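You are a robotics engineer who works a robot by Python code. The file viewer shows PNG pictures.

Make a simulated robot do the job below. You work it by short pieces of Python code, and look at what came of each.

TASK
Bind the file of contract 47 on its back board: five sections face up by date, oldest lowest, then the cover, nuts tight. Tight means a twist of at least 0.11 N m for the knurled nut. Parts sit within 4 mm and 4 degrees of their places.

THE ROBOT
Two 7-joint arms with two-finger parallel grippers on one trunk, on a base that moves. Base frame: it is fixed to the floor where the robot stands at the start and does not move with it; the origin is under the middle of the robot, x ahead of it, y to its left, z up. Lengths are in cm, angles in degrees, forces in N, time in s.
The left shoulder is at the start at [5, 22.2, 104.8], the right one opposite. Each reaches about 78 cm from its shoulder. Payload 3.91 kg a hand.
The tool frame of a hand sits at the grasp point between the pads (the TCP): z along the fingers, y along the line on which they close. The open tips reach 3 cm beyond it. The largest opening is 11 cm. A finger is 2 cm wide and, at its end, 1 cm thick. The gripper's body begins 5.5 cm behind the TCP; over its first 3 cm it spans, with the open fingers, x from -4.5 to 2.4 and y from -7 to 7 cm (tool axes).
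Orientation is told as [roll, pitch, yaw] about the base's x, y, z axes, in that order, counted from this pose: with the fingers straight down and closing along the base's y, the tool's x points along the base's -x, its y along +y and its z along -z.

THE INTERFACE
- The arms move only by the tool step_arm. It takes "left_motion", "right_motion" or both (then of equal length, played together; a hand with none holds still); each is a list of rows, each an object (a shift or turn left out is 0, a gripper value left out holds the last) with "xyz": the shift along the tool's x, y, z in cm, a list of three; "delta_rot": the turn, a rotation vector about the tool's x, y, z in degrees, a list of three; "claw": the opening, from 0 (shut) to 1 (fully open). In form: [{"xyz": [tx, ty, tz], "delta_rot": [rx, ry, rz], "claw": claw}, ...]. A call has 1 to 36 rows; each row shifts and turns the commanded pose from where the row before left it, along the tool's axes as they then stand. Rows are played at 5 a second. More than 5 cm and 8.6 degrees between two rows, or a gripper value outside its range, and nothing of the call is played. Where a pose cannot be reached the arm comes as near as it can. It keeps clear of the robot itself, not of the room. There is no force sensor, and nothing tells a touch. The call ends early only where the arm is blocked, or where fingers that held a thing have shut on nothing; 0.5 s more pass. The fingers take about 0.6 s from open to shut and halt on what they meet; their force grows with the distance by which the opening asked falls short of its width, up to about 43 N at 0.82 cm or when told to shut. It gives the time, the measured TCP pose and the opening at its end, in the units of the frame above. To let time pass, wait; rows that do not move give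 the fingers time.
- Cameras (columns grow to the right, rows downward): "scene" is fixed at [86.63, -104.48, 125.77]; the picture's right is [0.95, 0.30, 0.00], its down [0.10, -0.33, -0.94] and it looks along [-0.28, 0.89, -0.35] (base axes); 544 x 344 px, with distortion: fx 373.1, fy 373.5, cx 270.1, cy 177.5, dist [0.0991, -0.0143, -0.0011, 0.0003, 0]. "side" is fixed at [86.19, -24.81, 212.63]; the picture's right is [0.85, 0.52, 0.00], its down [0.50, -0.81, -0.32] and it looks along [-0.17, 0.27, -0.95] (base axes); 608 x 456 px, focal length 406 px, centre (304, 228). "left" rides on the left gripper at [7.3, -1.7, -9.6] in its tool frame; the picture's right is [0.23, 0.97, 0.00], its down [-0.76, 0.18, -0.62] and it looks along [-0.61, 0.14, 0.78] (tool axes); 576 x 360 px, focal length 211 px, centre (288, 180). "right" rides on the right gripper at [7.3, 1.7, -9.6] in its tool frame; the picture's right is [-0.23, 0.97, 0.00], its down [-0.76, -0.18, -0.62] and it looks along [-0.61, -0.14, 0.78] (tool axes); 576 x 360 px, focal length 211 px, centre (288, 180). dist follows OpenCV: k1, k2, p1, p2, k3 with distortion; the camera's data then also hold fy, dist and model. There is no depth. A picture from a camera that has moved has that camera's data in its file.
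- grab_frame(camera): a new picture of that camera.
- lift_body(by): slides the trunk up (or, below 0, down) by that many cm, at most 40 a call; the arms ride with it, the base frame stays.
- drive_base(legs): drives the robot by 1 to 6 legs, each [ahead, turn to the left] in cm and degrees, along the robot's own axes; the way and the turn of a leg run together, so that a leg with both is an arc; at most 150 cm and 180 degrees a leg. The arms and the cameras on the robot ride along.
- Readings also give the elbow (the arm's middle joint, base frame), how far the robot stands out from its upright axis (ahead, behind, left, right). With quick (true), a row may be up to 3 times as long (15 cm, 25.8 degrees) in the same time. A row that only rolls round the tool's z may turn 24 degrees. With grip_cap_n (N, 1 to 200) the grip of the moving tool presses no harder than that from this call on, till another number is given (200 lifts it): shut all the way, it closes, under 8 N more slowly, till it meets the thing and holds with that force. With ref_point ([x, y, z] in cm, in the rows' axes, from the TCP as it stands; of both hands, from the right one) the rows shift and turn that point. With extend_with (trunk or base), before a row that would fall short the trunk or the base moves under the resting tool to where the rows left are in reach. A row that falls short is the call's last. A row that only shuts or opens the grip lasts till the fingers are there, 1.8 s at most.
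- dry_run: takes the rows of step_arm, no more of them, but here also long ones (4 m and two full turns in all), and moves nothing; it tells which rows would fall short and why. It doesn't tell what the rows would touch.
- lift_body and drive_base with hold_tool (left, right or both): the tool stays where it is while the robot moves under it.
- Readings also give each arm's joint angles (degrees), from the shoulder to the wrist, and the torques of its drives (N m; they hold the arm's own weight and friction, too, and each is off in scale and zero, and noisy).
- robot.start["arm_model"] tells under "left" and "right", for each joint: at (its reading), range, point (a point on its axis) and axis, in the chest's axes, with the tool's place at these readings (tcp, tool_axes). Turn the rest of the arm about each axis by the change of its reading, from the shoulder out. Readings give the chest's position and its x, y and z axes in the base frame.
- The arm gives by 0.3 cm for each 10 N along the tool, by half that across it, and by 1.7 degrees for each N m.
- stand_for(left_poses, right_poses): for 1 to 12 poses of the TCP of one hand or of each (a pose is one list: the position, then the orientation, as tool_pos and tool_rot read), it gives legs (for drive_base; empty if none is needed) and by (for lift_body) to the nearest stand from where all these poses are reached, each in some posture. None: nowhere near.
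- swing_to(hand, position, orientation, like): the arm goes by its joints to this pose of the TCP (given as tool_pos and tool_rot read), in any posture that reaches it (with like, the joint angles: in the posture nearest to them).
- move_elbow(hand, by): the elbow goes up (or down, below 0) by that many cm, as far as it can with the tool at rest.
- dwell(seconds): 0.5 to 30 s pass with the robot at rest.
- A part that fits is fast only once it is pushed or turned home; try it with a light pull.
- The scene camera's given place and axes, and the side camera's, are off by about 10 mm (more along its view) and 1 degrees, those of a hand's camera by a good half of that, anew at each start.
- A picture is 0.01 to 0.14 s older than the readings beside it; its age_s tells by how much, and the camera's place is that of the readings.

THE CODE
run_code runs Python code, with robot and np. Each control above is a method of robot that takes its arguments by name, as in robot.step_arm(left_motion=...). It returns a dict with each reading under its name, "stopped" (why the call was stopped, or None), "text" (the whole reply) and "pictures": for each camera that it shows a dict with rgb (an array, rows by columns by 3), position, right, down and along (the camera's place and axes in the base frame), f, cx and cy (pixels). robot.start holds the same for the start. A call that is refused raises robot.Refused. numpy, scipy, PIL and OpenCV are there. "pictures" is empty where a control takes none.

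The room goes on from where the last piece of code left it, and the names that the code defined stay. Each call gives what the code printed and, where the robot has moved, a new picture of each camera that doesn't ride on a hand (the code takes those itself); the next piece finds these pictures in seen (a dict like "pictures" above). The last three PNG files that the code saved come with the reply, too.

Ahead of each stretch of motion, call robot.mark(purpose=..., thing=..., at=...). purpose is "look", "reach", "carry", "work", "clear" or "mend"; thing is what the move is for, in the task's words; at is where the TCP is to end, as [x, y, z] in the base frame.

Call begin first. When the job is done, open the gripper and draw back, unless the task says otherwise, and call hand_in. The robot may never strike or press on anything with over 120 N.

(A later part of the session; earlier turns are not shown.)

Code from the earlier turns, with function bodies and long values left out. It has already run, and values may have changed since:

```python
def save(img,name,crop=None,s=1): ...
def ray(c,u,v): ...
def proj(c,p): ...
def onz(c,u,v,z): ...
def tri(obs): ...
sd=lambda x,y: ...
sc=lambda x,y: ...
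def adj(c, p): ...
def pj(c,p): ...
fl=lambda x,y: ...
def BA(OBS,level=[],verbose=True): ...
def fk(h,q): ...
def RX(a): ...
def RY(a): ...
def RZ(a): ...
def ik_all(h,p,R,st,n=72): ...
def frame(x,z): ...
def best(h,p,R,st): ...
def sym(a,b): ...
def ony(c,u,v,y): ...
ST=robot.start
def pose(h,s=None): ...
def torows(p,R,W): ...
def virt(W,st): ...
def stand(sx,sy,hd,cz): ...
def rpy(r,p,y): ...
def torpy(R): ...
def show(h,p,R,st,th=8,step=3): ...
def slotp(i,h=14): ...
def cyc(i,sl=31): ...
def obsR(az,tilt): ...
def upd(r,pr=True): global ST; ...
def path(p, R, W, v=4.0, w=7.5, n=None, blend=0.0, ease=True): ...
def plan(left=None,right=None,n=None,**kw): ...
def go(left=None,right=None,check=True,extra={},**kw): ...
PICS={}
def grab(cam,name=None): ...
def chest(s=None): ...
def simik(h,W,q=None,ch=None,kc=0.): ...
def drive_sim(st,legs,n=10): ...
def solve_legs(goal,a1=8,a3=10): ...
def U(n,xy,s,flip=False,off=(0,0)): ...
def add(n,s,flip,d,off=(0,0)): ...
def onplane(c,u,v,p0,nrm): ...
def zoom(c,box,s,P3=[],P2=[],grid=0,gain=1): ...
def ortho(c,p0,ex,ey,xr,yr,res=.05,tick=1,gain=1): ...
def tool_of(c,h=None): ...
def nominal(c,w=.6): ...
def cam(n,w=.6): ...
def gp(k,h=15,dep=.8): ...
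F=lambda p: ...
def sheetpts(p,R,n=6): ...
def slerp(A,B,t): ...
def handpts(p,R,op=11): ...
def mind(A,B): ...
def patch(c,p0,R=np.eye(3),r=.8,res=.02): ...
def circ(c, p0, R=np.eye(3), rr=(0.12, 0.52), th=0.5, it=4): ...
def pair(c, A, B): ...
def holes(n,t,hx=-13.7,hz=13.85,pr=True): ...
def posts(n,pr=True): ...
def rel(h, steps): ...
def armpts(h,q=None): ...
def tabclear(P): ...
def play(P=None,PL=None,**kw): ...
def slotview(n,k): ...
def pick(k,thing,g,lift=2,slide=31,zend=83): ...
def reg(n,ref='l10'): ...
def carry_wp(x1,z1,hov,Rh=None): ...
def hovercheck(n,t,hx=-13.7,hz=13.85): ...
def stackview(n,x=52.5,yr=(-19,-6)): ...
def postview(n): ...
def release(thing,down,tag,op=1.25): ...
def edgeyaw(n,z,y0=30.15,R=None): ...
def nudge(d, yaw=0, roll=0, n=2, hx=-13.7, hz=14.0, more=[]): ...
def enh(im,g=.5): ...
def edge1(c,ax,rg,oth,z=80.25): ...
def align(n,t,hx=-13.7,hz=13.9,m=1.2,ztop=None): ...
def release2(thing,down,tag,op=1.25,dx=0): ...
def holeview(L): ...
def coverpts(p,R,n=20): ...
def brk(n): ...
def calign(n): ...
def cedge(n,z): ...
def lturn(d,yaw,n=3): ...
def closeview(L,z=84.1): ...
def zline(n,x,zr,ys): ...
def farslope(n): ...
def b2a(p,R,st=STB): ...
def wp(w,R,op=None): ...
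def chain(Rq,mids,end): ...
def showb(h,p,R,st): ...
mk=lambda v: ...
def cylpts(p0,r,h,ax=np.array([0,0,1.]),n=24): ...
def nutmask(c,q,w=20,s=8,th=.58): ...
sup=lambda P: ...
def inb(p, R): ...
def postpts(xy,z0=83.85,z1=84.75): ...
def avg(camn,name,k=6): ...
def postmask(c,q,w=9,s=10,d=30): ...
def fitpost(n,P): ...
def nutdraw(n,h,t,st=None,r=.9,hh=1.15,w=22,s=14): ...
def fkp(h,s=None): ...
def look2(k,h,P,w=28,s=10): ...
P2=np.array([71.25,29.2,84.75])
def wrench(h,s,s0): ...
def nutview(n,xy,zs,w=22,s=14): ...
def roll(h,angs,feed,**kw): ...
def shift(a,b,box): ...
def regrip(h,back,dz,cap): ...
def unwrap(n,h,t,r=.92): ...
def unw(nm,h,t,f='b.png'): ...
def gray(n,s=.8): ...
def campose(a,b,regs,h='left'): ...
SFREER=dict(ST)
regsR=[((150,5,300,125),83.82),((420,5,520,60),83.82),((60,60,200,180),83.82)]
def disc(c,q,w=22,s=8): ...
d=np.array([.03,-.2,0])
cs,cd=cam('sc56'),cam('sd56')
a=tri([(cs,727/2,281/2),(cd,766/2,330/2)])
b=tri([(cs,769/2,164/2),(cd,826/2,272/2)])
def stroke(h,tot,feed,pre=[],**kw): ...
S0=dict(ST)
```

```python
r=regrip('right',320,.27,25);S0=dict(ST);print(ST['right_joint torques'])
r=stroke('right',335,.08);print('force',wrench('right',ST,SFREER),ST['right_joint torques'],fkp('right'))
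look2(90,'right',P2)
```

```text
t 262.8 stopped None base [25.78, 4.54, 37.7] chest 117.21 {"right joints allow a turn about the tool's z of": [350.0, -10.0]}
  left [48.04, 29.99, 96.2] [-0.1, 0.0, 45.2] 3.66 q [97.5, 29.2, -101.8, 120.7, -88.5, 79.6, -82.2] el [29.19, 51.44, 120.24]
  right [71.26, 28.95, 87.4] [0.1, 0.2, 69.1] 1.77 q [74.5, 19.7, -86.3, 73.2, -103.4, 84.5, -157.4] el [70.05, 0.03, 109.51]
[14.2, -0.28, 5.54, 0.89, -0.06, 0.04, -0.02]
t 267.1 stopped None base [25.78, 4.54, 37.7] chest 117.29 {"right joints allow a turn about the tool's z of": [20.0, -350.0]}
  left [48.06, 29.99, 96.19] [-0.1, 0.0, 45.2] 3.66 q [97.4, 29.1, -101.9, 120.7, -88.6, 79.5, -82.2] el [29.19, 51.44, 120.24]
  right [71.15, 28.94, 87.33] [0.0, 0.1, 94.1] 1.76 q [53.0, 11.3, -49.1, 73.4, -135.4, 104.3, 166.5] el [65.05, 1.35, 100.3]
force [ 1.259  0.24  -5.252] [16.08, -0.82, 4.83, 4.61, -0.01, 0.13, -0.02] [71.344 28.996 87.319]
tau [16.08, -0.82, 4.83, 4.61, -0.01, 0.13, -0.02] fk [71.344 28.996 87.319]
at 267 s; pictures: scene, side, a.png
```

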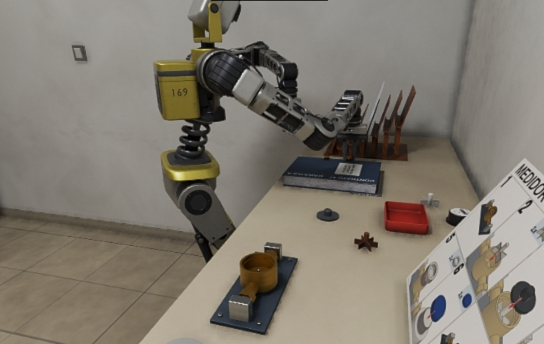

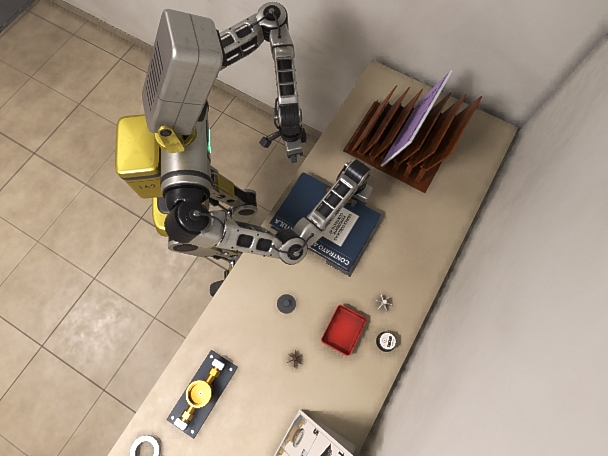

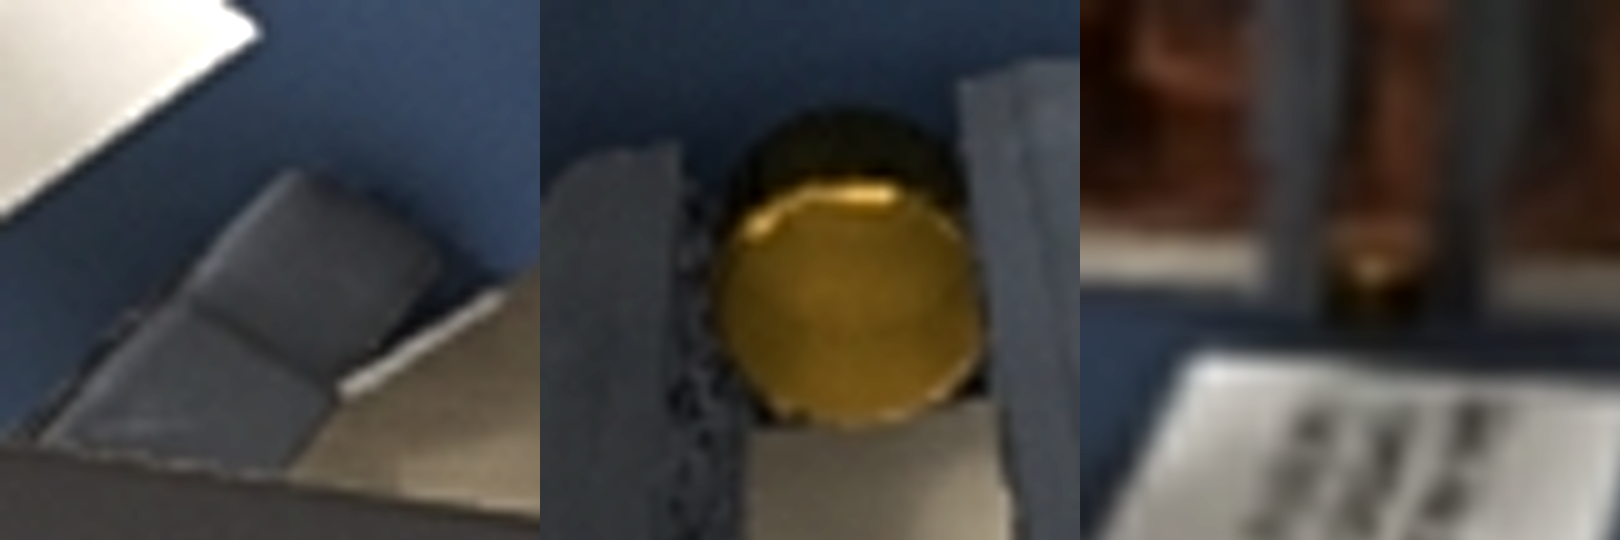

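```python
for i in range(2):
    r=regrip('right',335,0,25);print(ST['right_joint torques'])
    if r['stopped']: break
    r=stroke('right',335,.08);print('force',wrench('right',ST,SFREER),ST['right_joint torques'],fkp('right'))
    if r['stopped'] or abs(ST['right_joint torques'][6]+.01)>.08: break
look2(91,'right',P2)
save(np.vstack([PICS['l91']['rgb'],PICS['r91']['rgb']]),'b.png',None,2)
```

```text
t 272.6 stopped None base [25.78, 4.54, 37.7] chest 117.09 {"right joints allow a turn about the tool's z of": [350.0, -10.0]}
  left [48.04, 29.98, 96.21] [-0.1, 0.0, 45.2] 3.66 q [97.6, 29.2, -101.7, 120.7, -88.4, 79.6, -82.3] el [29.19, 51.44, 120.24]
  right [71.32, 29.04, 87.71] [-0.1, 0.0, 68.8] 1.83 q [75.2, 19.8, -86.9, 73.5, -102.8, 84.3, -156.9] el [70.35, 0.3, 109.91]
[13.15, -0.72, 5.05, 0.4, -0.06, -0.19, -0.07]
t 276.4 stopped None base [25.78, 4.54, 37.7] chest 117.32 {"right joints allow a turn about the tool's z of": [20.0, -350.0]}
  left [48.04, 29.99, 96.21] [-0.1, 0.0, 45.2] 3.66 q [97.4, 29.1, -101.9, 120.6, -88.6, 79.5, -82.2] el [29.19, 51.44, 120.24]
  right [71.33, 29.04, 87.53] [-0.2, 0.2, 93.8] 1.83 q [53.2, 11.0, -48.9, 73.3, -135.7, 104.7, 166.7] el [64.96, 1.5, 100.67]
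force [ 1.451 -0.311  3.063] [11.93, -1.41, 3.6, 2.85, -0.06, 0.08, 0.01] [71.292 29.09  87.613]
t 281.2 stopped None base [25.78, 4.54, 37.7] chest 117.28 {"right joints allow a turn about the tool's z of": [350.0, -10.0]}
  left [48.05, 29.99, 96.2] [-0.1, 0.0, 45.2] 3.66 q [97.5, 29.1, -101.8, 120.7, -88.5, 79.6, -82.2] el [29.19, 51.44, 120.24]
  right [71.34, 29.0, 87.49] [-0.1, 0.2, 68.8] 1.74 q [74.5, 19.6, -86.0, 73.1, -103.7, 84.8, -157.0] el [70.14, 0.45, 109.7]
[14.24, -0.46, 5.47, 0.96, -0.02, 0.01, 0.0]
t 285.0 stopped None base [25.78, 4.54, 37.7] chest 117.33 {"right joints allow a turn about the tool's z of": [20.0, -350.0]}
  left [48.05, 29.99, 96.21] [-0.1, 0.0, 45.2] 3.66 q [97.4, 29.1, -101.8, 120.7, -88.6, 79.5, -82.2] el [29.19, 51.44, 120.24]
  right [71.15, 29.17, 87.48] [0.0, 0.2, 93.5] 1.77 q [53.7, 11.4, -50.1, 73.0, -134.4, 104.1, 167.4] el [65.19, 1.59, 100.9]
force [ 1.154 -0.588  0.252] [13.35, -1.02, 4.26, 3.59, -0.05, -0.03, 0.0] [71.306 29.017 87.436]
tau [13.35, -1.02, 4.26, 3.59, -0.05, -0.03, 0.0] fk [71.306 29.017 87.436]
at 285 s; pictures: scene, side, a.png, b.png
```

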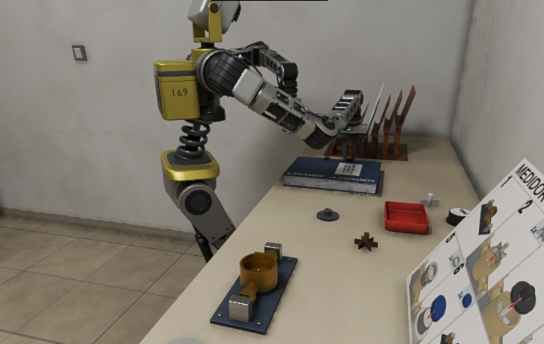

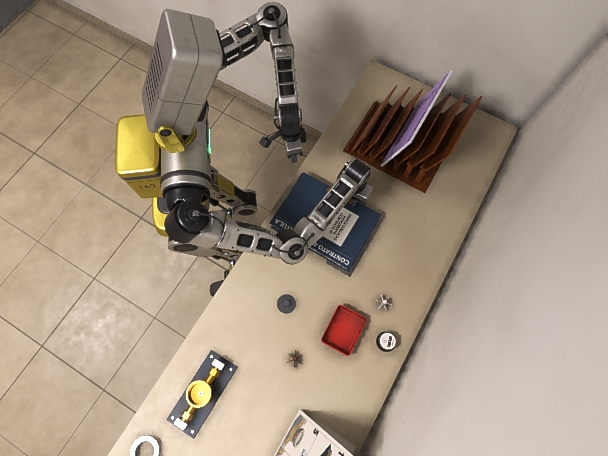

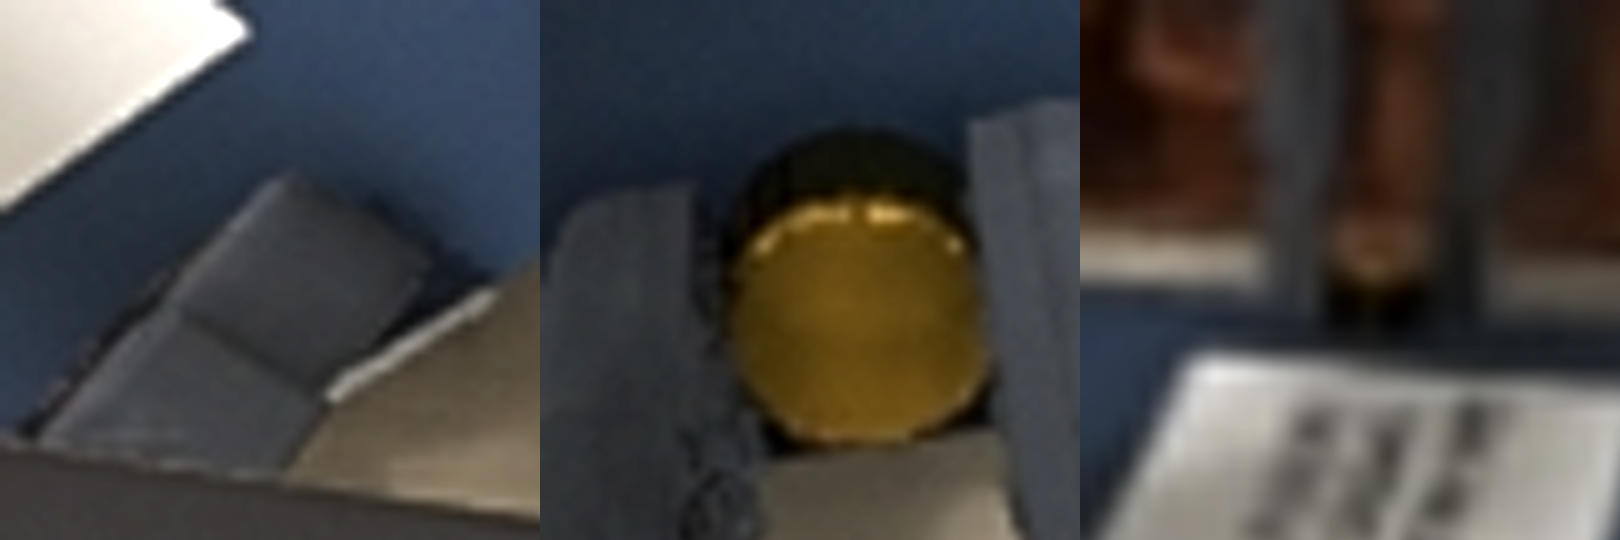

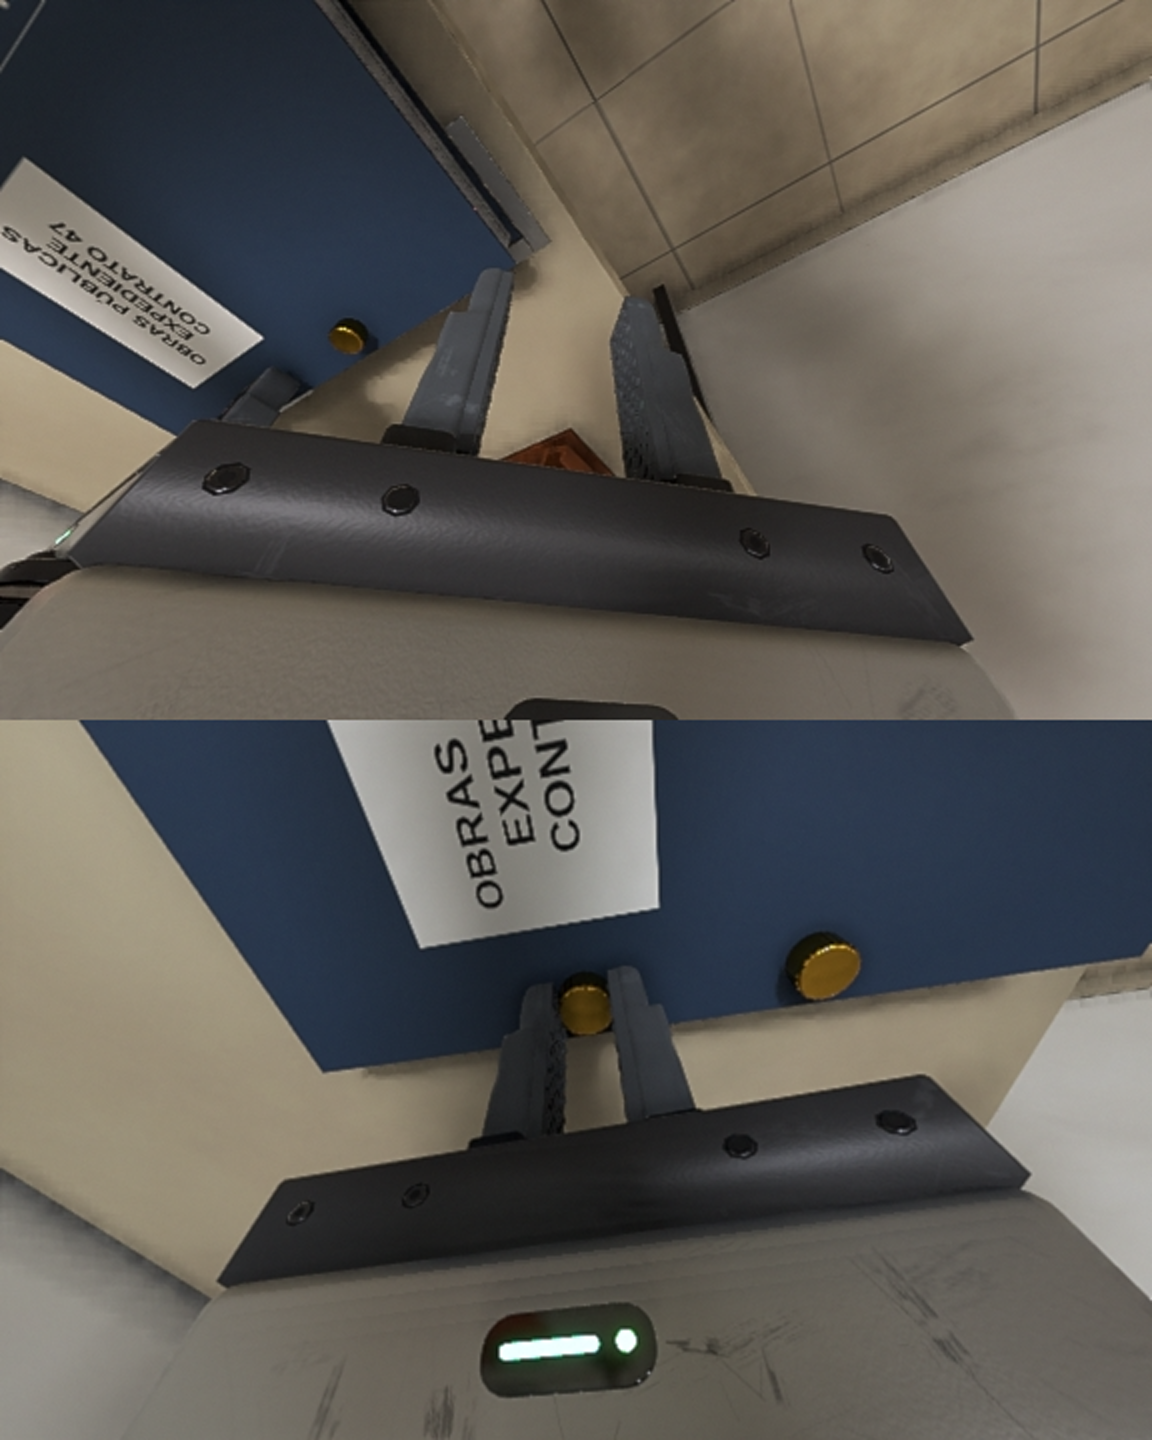

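```python
def regrip2(h,back,dz,cap):
    n=int(np.ceil((back-20)/23.5));a=(back-20)/n
    rows=[{'claw':3.0/11},{'delta_rot':[0,0,-8],'xyz':[0,0,dz]}]+[{'delta_rot':[0,0,-a]}]*n+[{'delta_rot':[0,0,-12]},{'claw':0}]
    t=robot.dry_run(**{h+'_motion':rows})['text'];assert 'every row' in t,t
    return upd(robot.step_arm(**{h+'_motion':rows},grip_cap_n=cap))
r=regrip2('right',335,.3,200);print(ST['right_joint torques'],fkp('right'));avg('right','r92',3);nm=['r92']
for i,a in enumerate((135,66,66,66)):
    r=stroke('right',a,a/335*.07);avg('right','r93%d'%i,3);nm.append('r93%d'%i);print('>>',ST['right_joint torques'],wrench('right',ST,SFREER),fkp('right'))
    if r['stopped'] or abs(ST['right_joint torques'][6]+.02)>.17: break
look2(94,'right',P2)
save(np.hstack([zoom(PICS[n],(272,120,314,164),8,gain=2.2) for n in nm]),'b.png')
```

```text
t 289.5 stopped None base [25.78, 4.54, 37.7] chest 117.32 {"right joints allow a turn about the tool's z of": [350.0, -10.0]}
  left [48.05, 29.99, 96.2] [0.0, -0.1, 45.0] 3.66 q [97.4, 29.1, -101.8, 120.7, -88.6, 79.5, -82.2] el [29.19, 51.44, 120.24]
  right [71.31, 29.01, 87.15] [0.0, -0.1, 68.9] 1.77 q [74.7, 19.7, -87.2, 73.2, -103.1, 83.6, -157.0] el [70.26, 0.4, 109.84]
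[14.13, -0.97, 5.63, 1.09, 0.15, -0.04, 0.02] [71.299 28.982 87.168]
t 291.5 stopped None base [25.78, 4.54, 37.7] chest 117.33 {"right joints allow a turn about the tool's z of": [220.0, -150.0]}
  left [48.05, 29.99, 96.2] [0.0, 0.0, 45.1] 3.66 q [97.4, 29.1, -101.8, 120.7, -88.6, 79.5, -82.2] el [29.19, 51.44, 120.24]
  right [71.28, 29.06, 87.07] [0.0, 0.0, -65.8] 1.77 q [68.5, 18.8, -77.0, 73.0, -111.1, 89.4, -24.1] el [69.33, 0.15, 107.15]
>> [13.75, -0.74, 5.58, 1.64, -0.07, -0.05, 0.22] [ 0.085 -0.548  0.865] [71.344 29.002 87.149]
tau [13.75, -0.74, 5.58, 1.64, -0.07, -0.05, 0.22] fk [71.344 29.002 87.149]
at 292 s; pictures: scene, side, a.png, b.png
```

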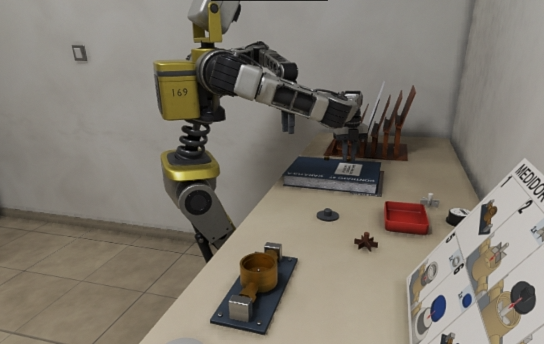

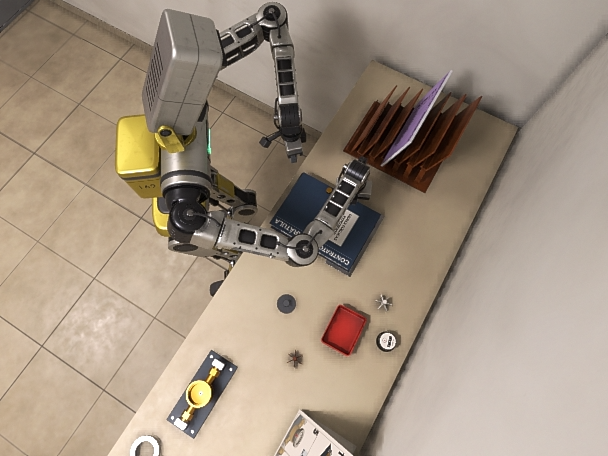

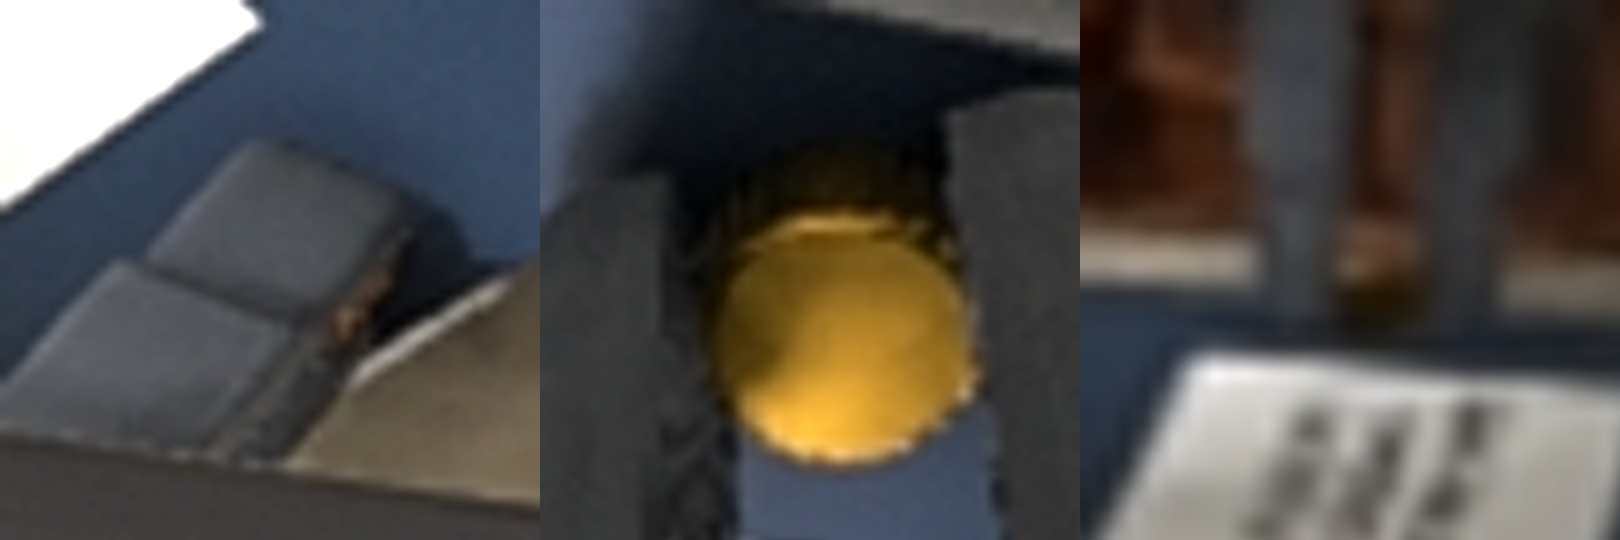

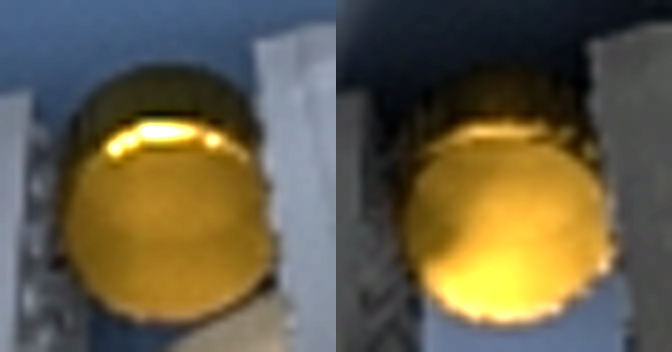

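```python
robot.mark(purpose='clear',thing='second knurled nut',at=[69.0,22.0,100.0])
pr,Rr=pose('right')
rows=[{'claw':4/11}]+torows(pr,Rr,path(pr,Rr,[(pr+[0,0,6],Rr),(np.array([69,22,100.]),Rr)],v=3,blend=.8))
t=robot.dry_run(right_motion=rows)['text'];assert 'every row' in t,t
r=upd(robot.step_arm(right_motion=rows))
avg('left','l95',4);avg('right','r95',4);avg('scene','sc95',8);avg('side','sd95',4)
save(np.vstack([PICS['l95']['rgb'],PICS['r95']['rgb']]),'a.png',None,2)
c=cam('sc95');q=pj(c,[67,20,83]);i1=zoom(c,(q[0]-62,q[1]-30,q[0]+62,q[1]+30),10,gain=1.9)[:580,:1200]
c=cam('l95',1);ims=[]
for xy in ([63.09,29.04],[71.063,29.069]):
    q=pj(c,np.r_[xy,84.4]);ims.append(zoom(c,(q[0]-16,q[1]-16,q[0]+16,q[1]+16),20,P3=list(cylpts(np.r_[xy,83.82],.93,1.17)),gain=2)[:600,:600])
save(np.vstack([i1,np.hstack(ims)]),'b.png')
s0=robot.start['pictures'];save(np.vstack([np.hstack([s0['side']['rgb'],PICS['sd95']['rgb']]),np.pad(np.hstack([s0['scene']['rgb'],PICS['sc95']['rgb']]),((0,0),(64,64),(0,0)))]),'c.png')
```

```text
t 294.0 stopped None base [25.78, 4.54, 37.7] chest 117.3 {"right joints allow a turn about the tool's z of": [180.0, -160.0]}
  left [48.04, 29.99, 96.21] [0.0, 0.0, 45.1] 3.66 q [97.5, 29.2, -101.8, 120.7, -88.5, 79.6, -82.2] el [29.19, 51.44, 120.24]
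  right [69.06, 22.1, 100.02] [0.1, 0.1, -66.4] 3.98 q [81.2, 33.5, -75.2, 98.7, -96.0, 100.8, -11.9] el [72.64, -6.06, 113.91]
at 294 s; pictures: scene, side, a.png, b.png, c.png
```

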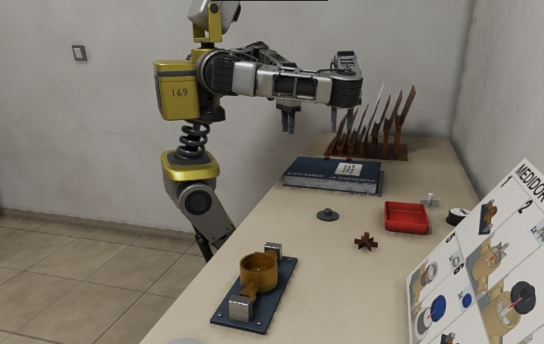

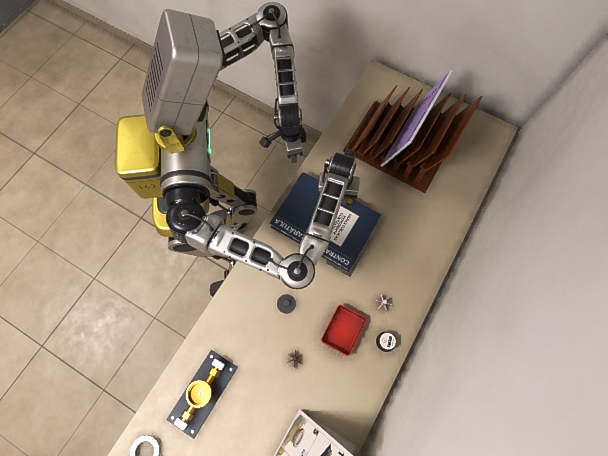

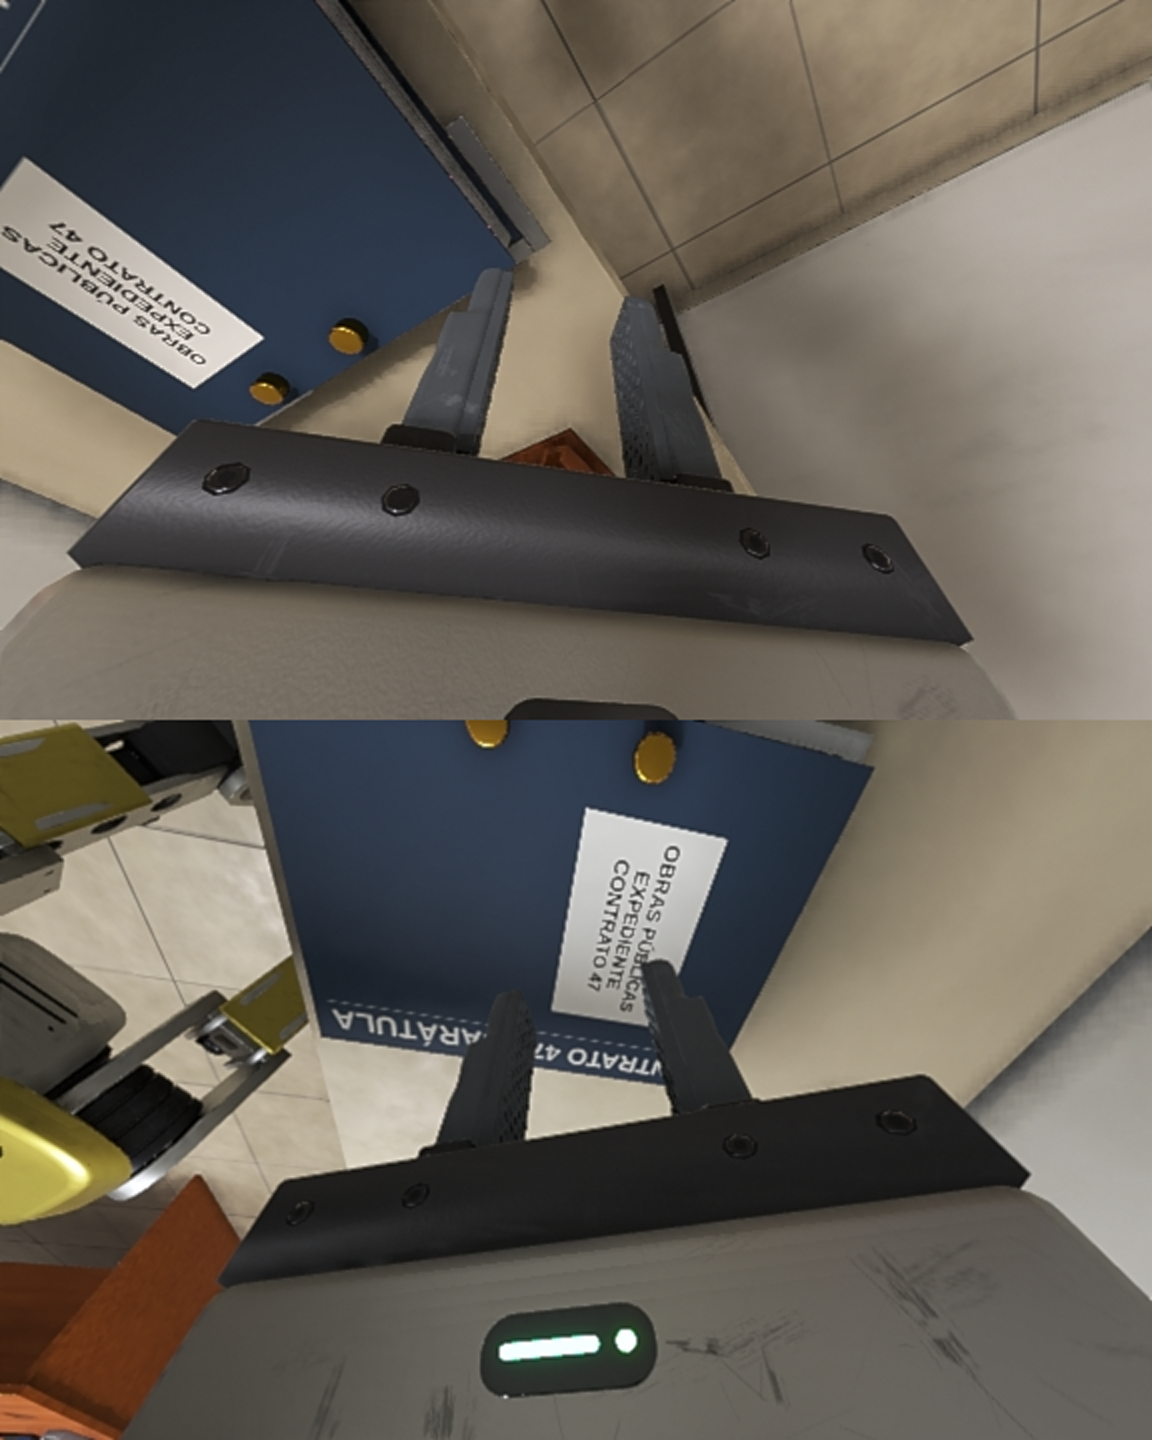

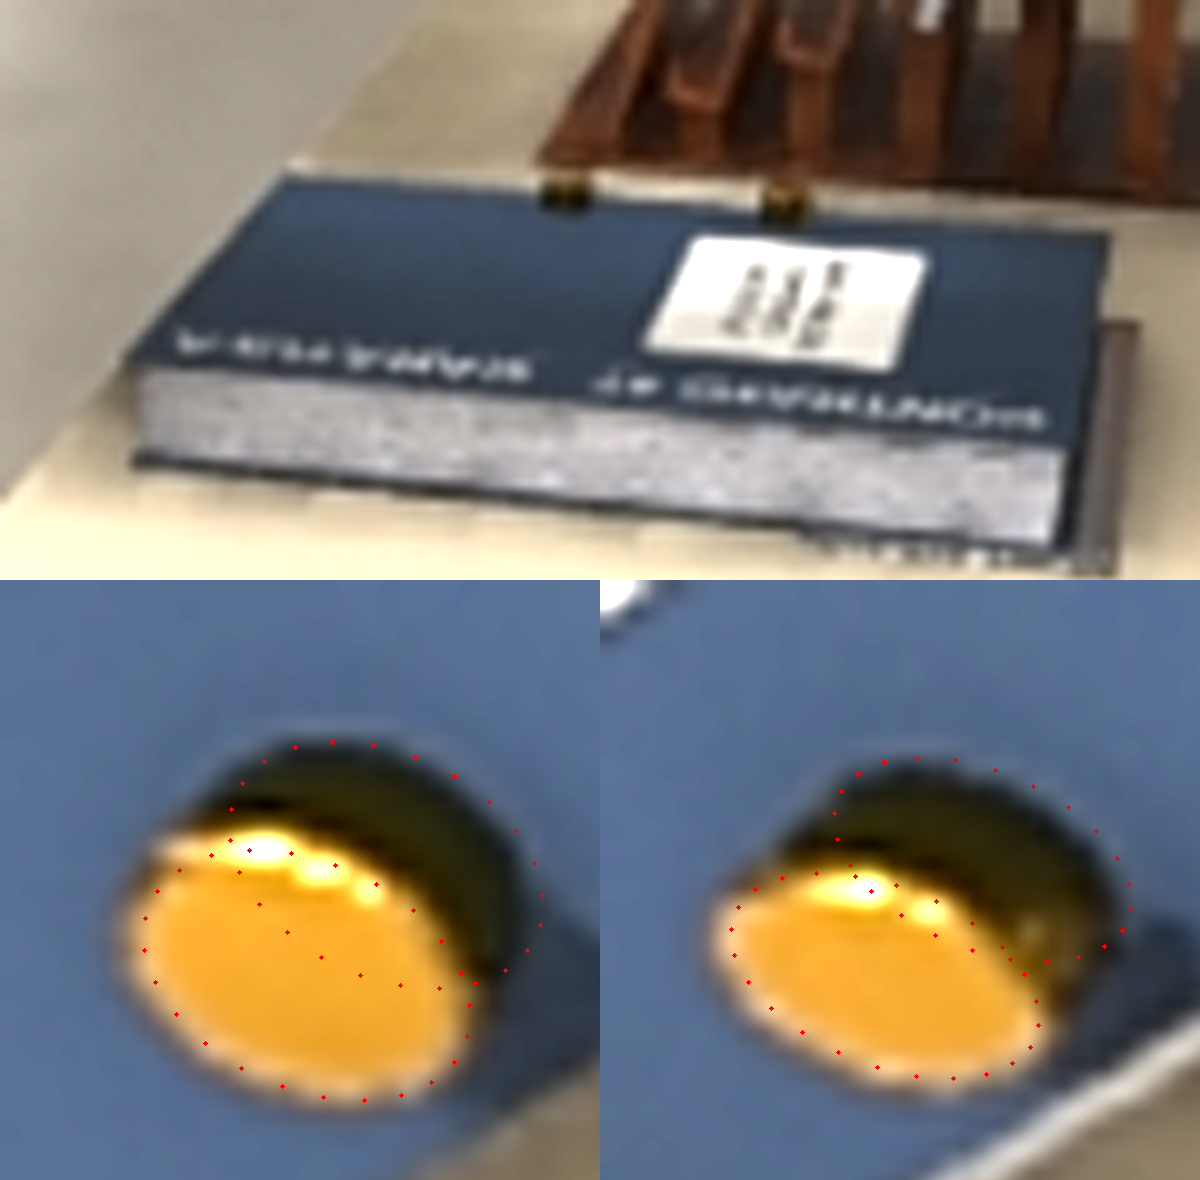

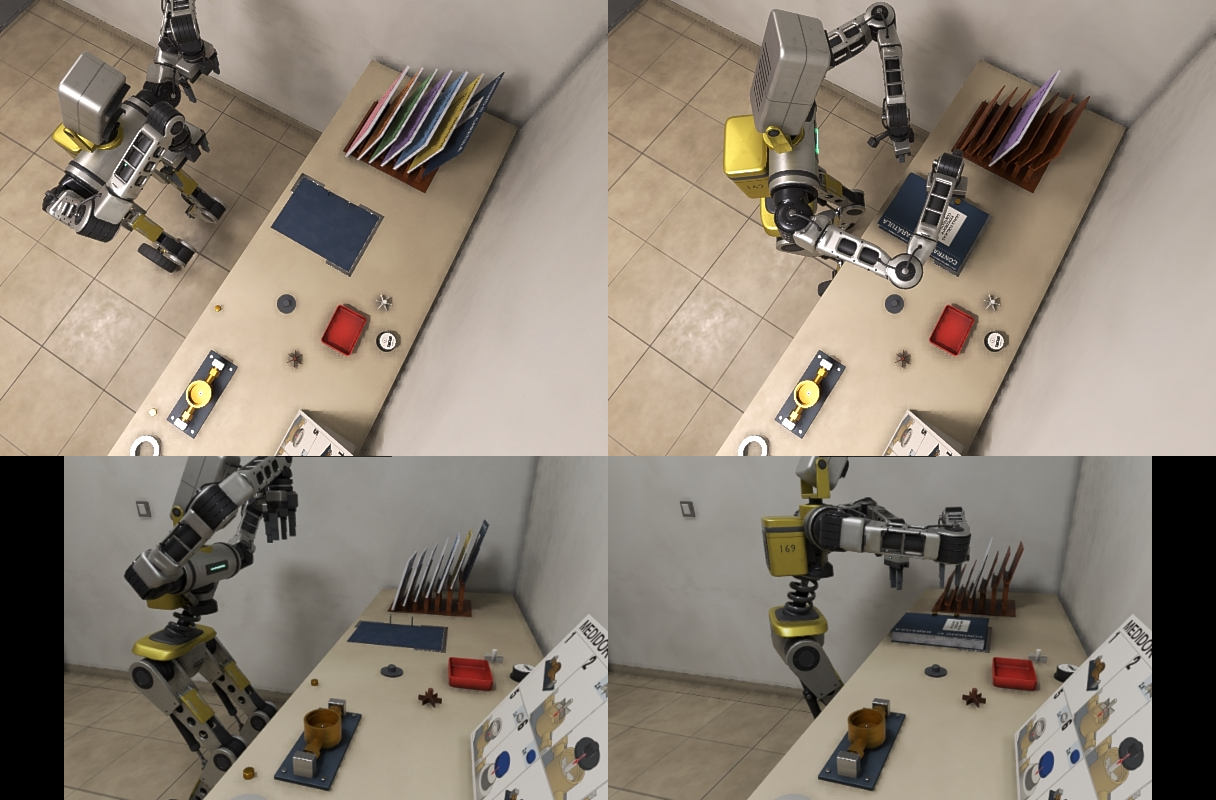

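Request:
hand_in()

```text
Handed in.
```

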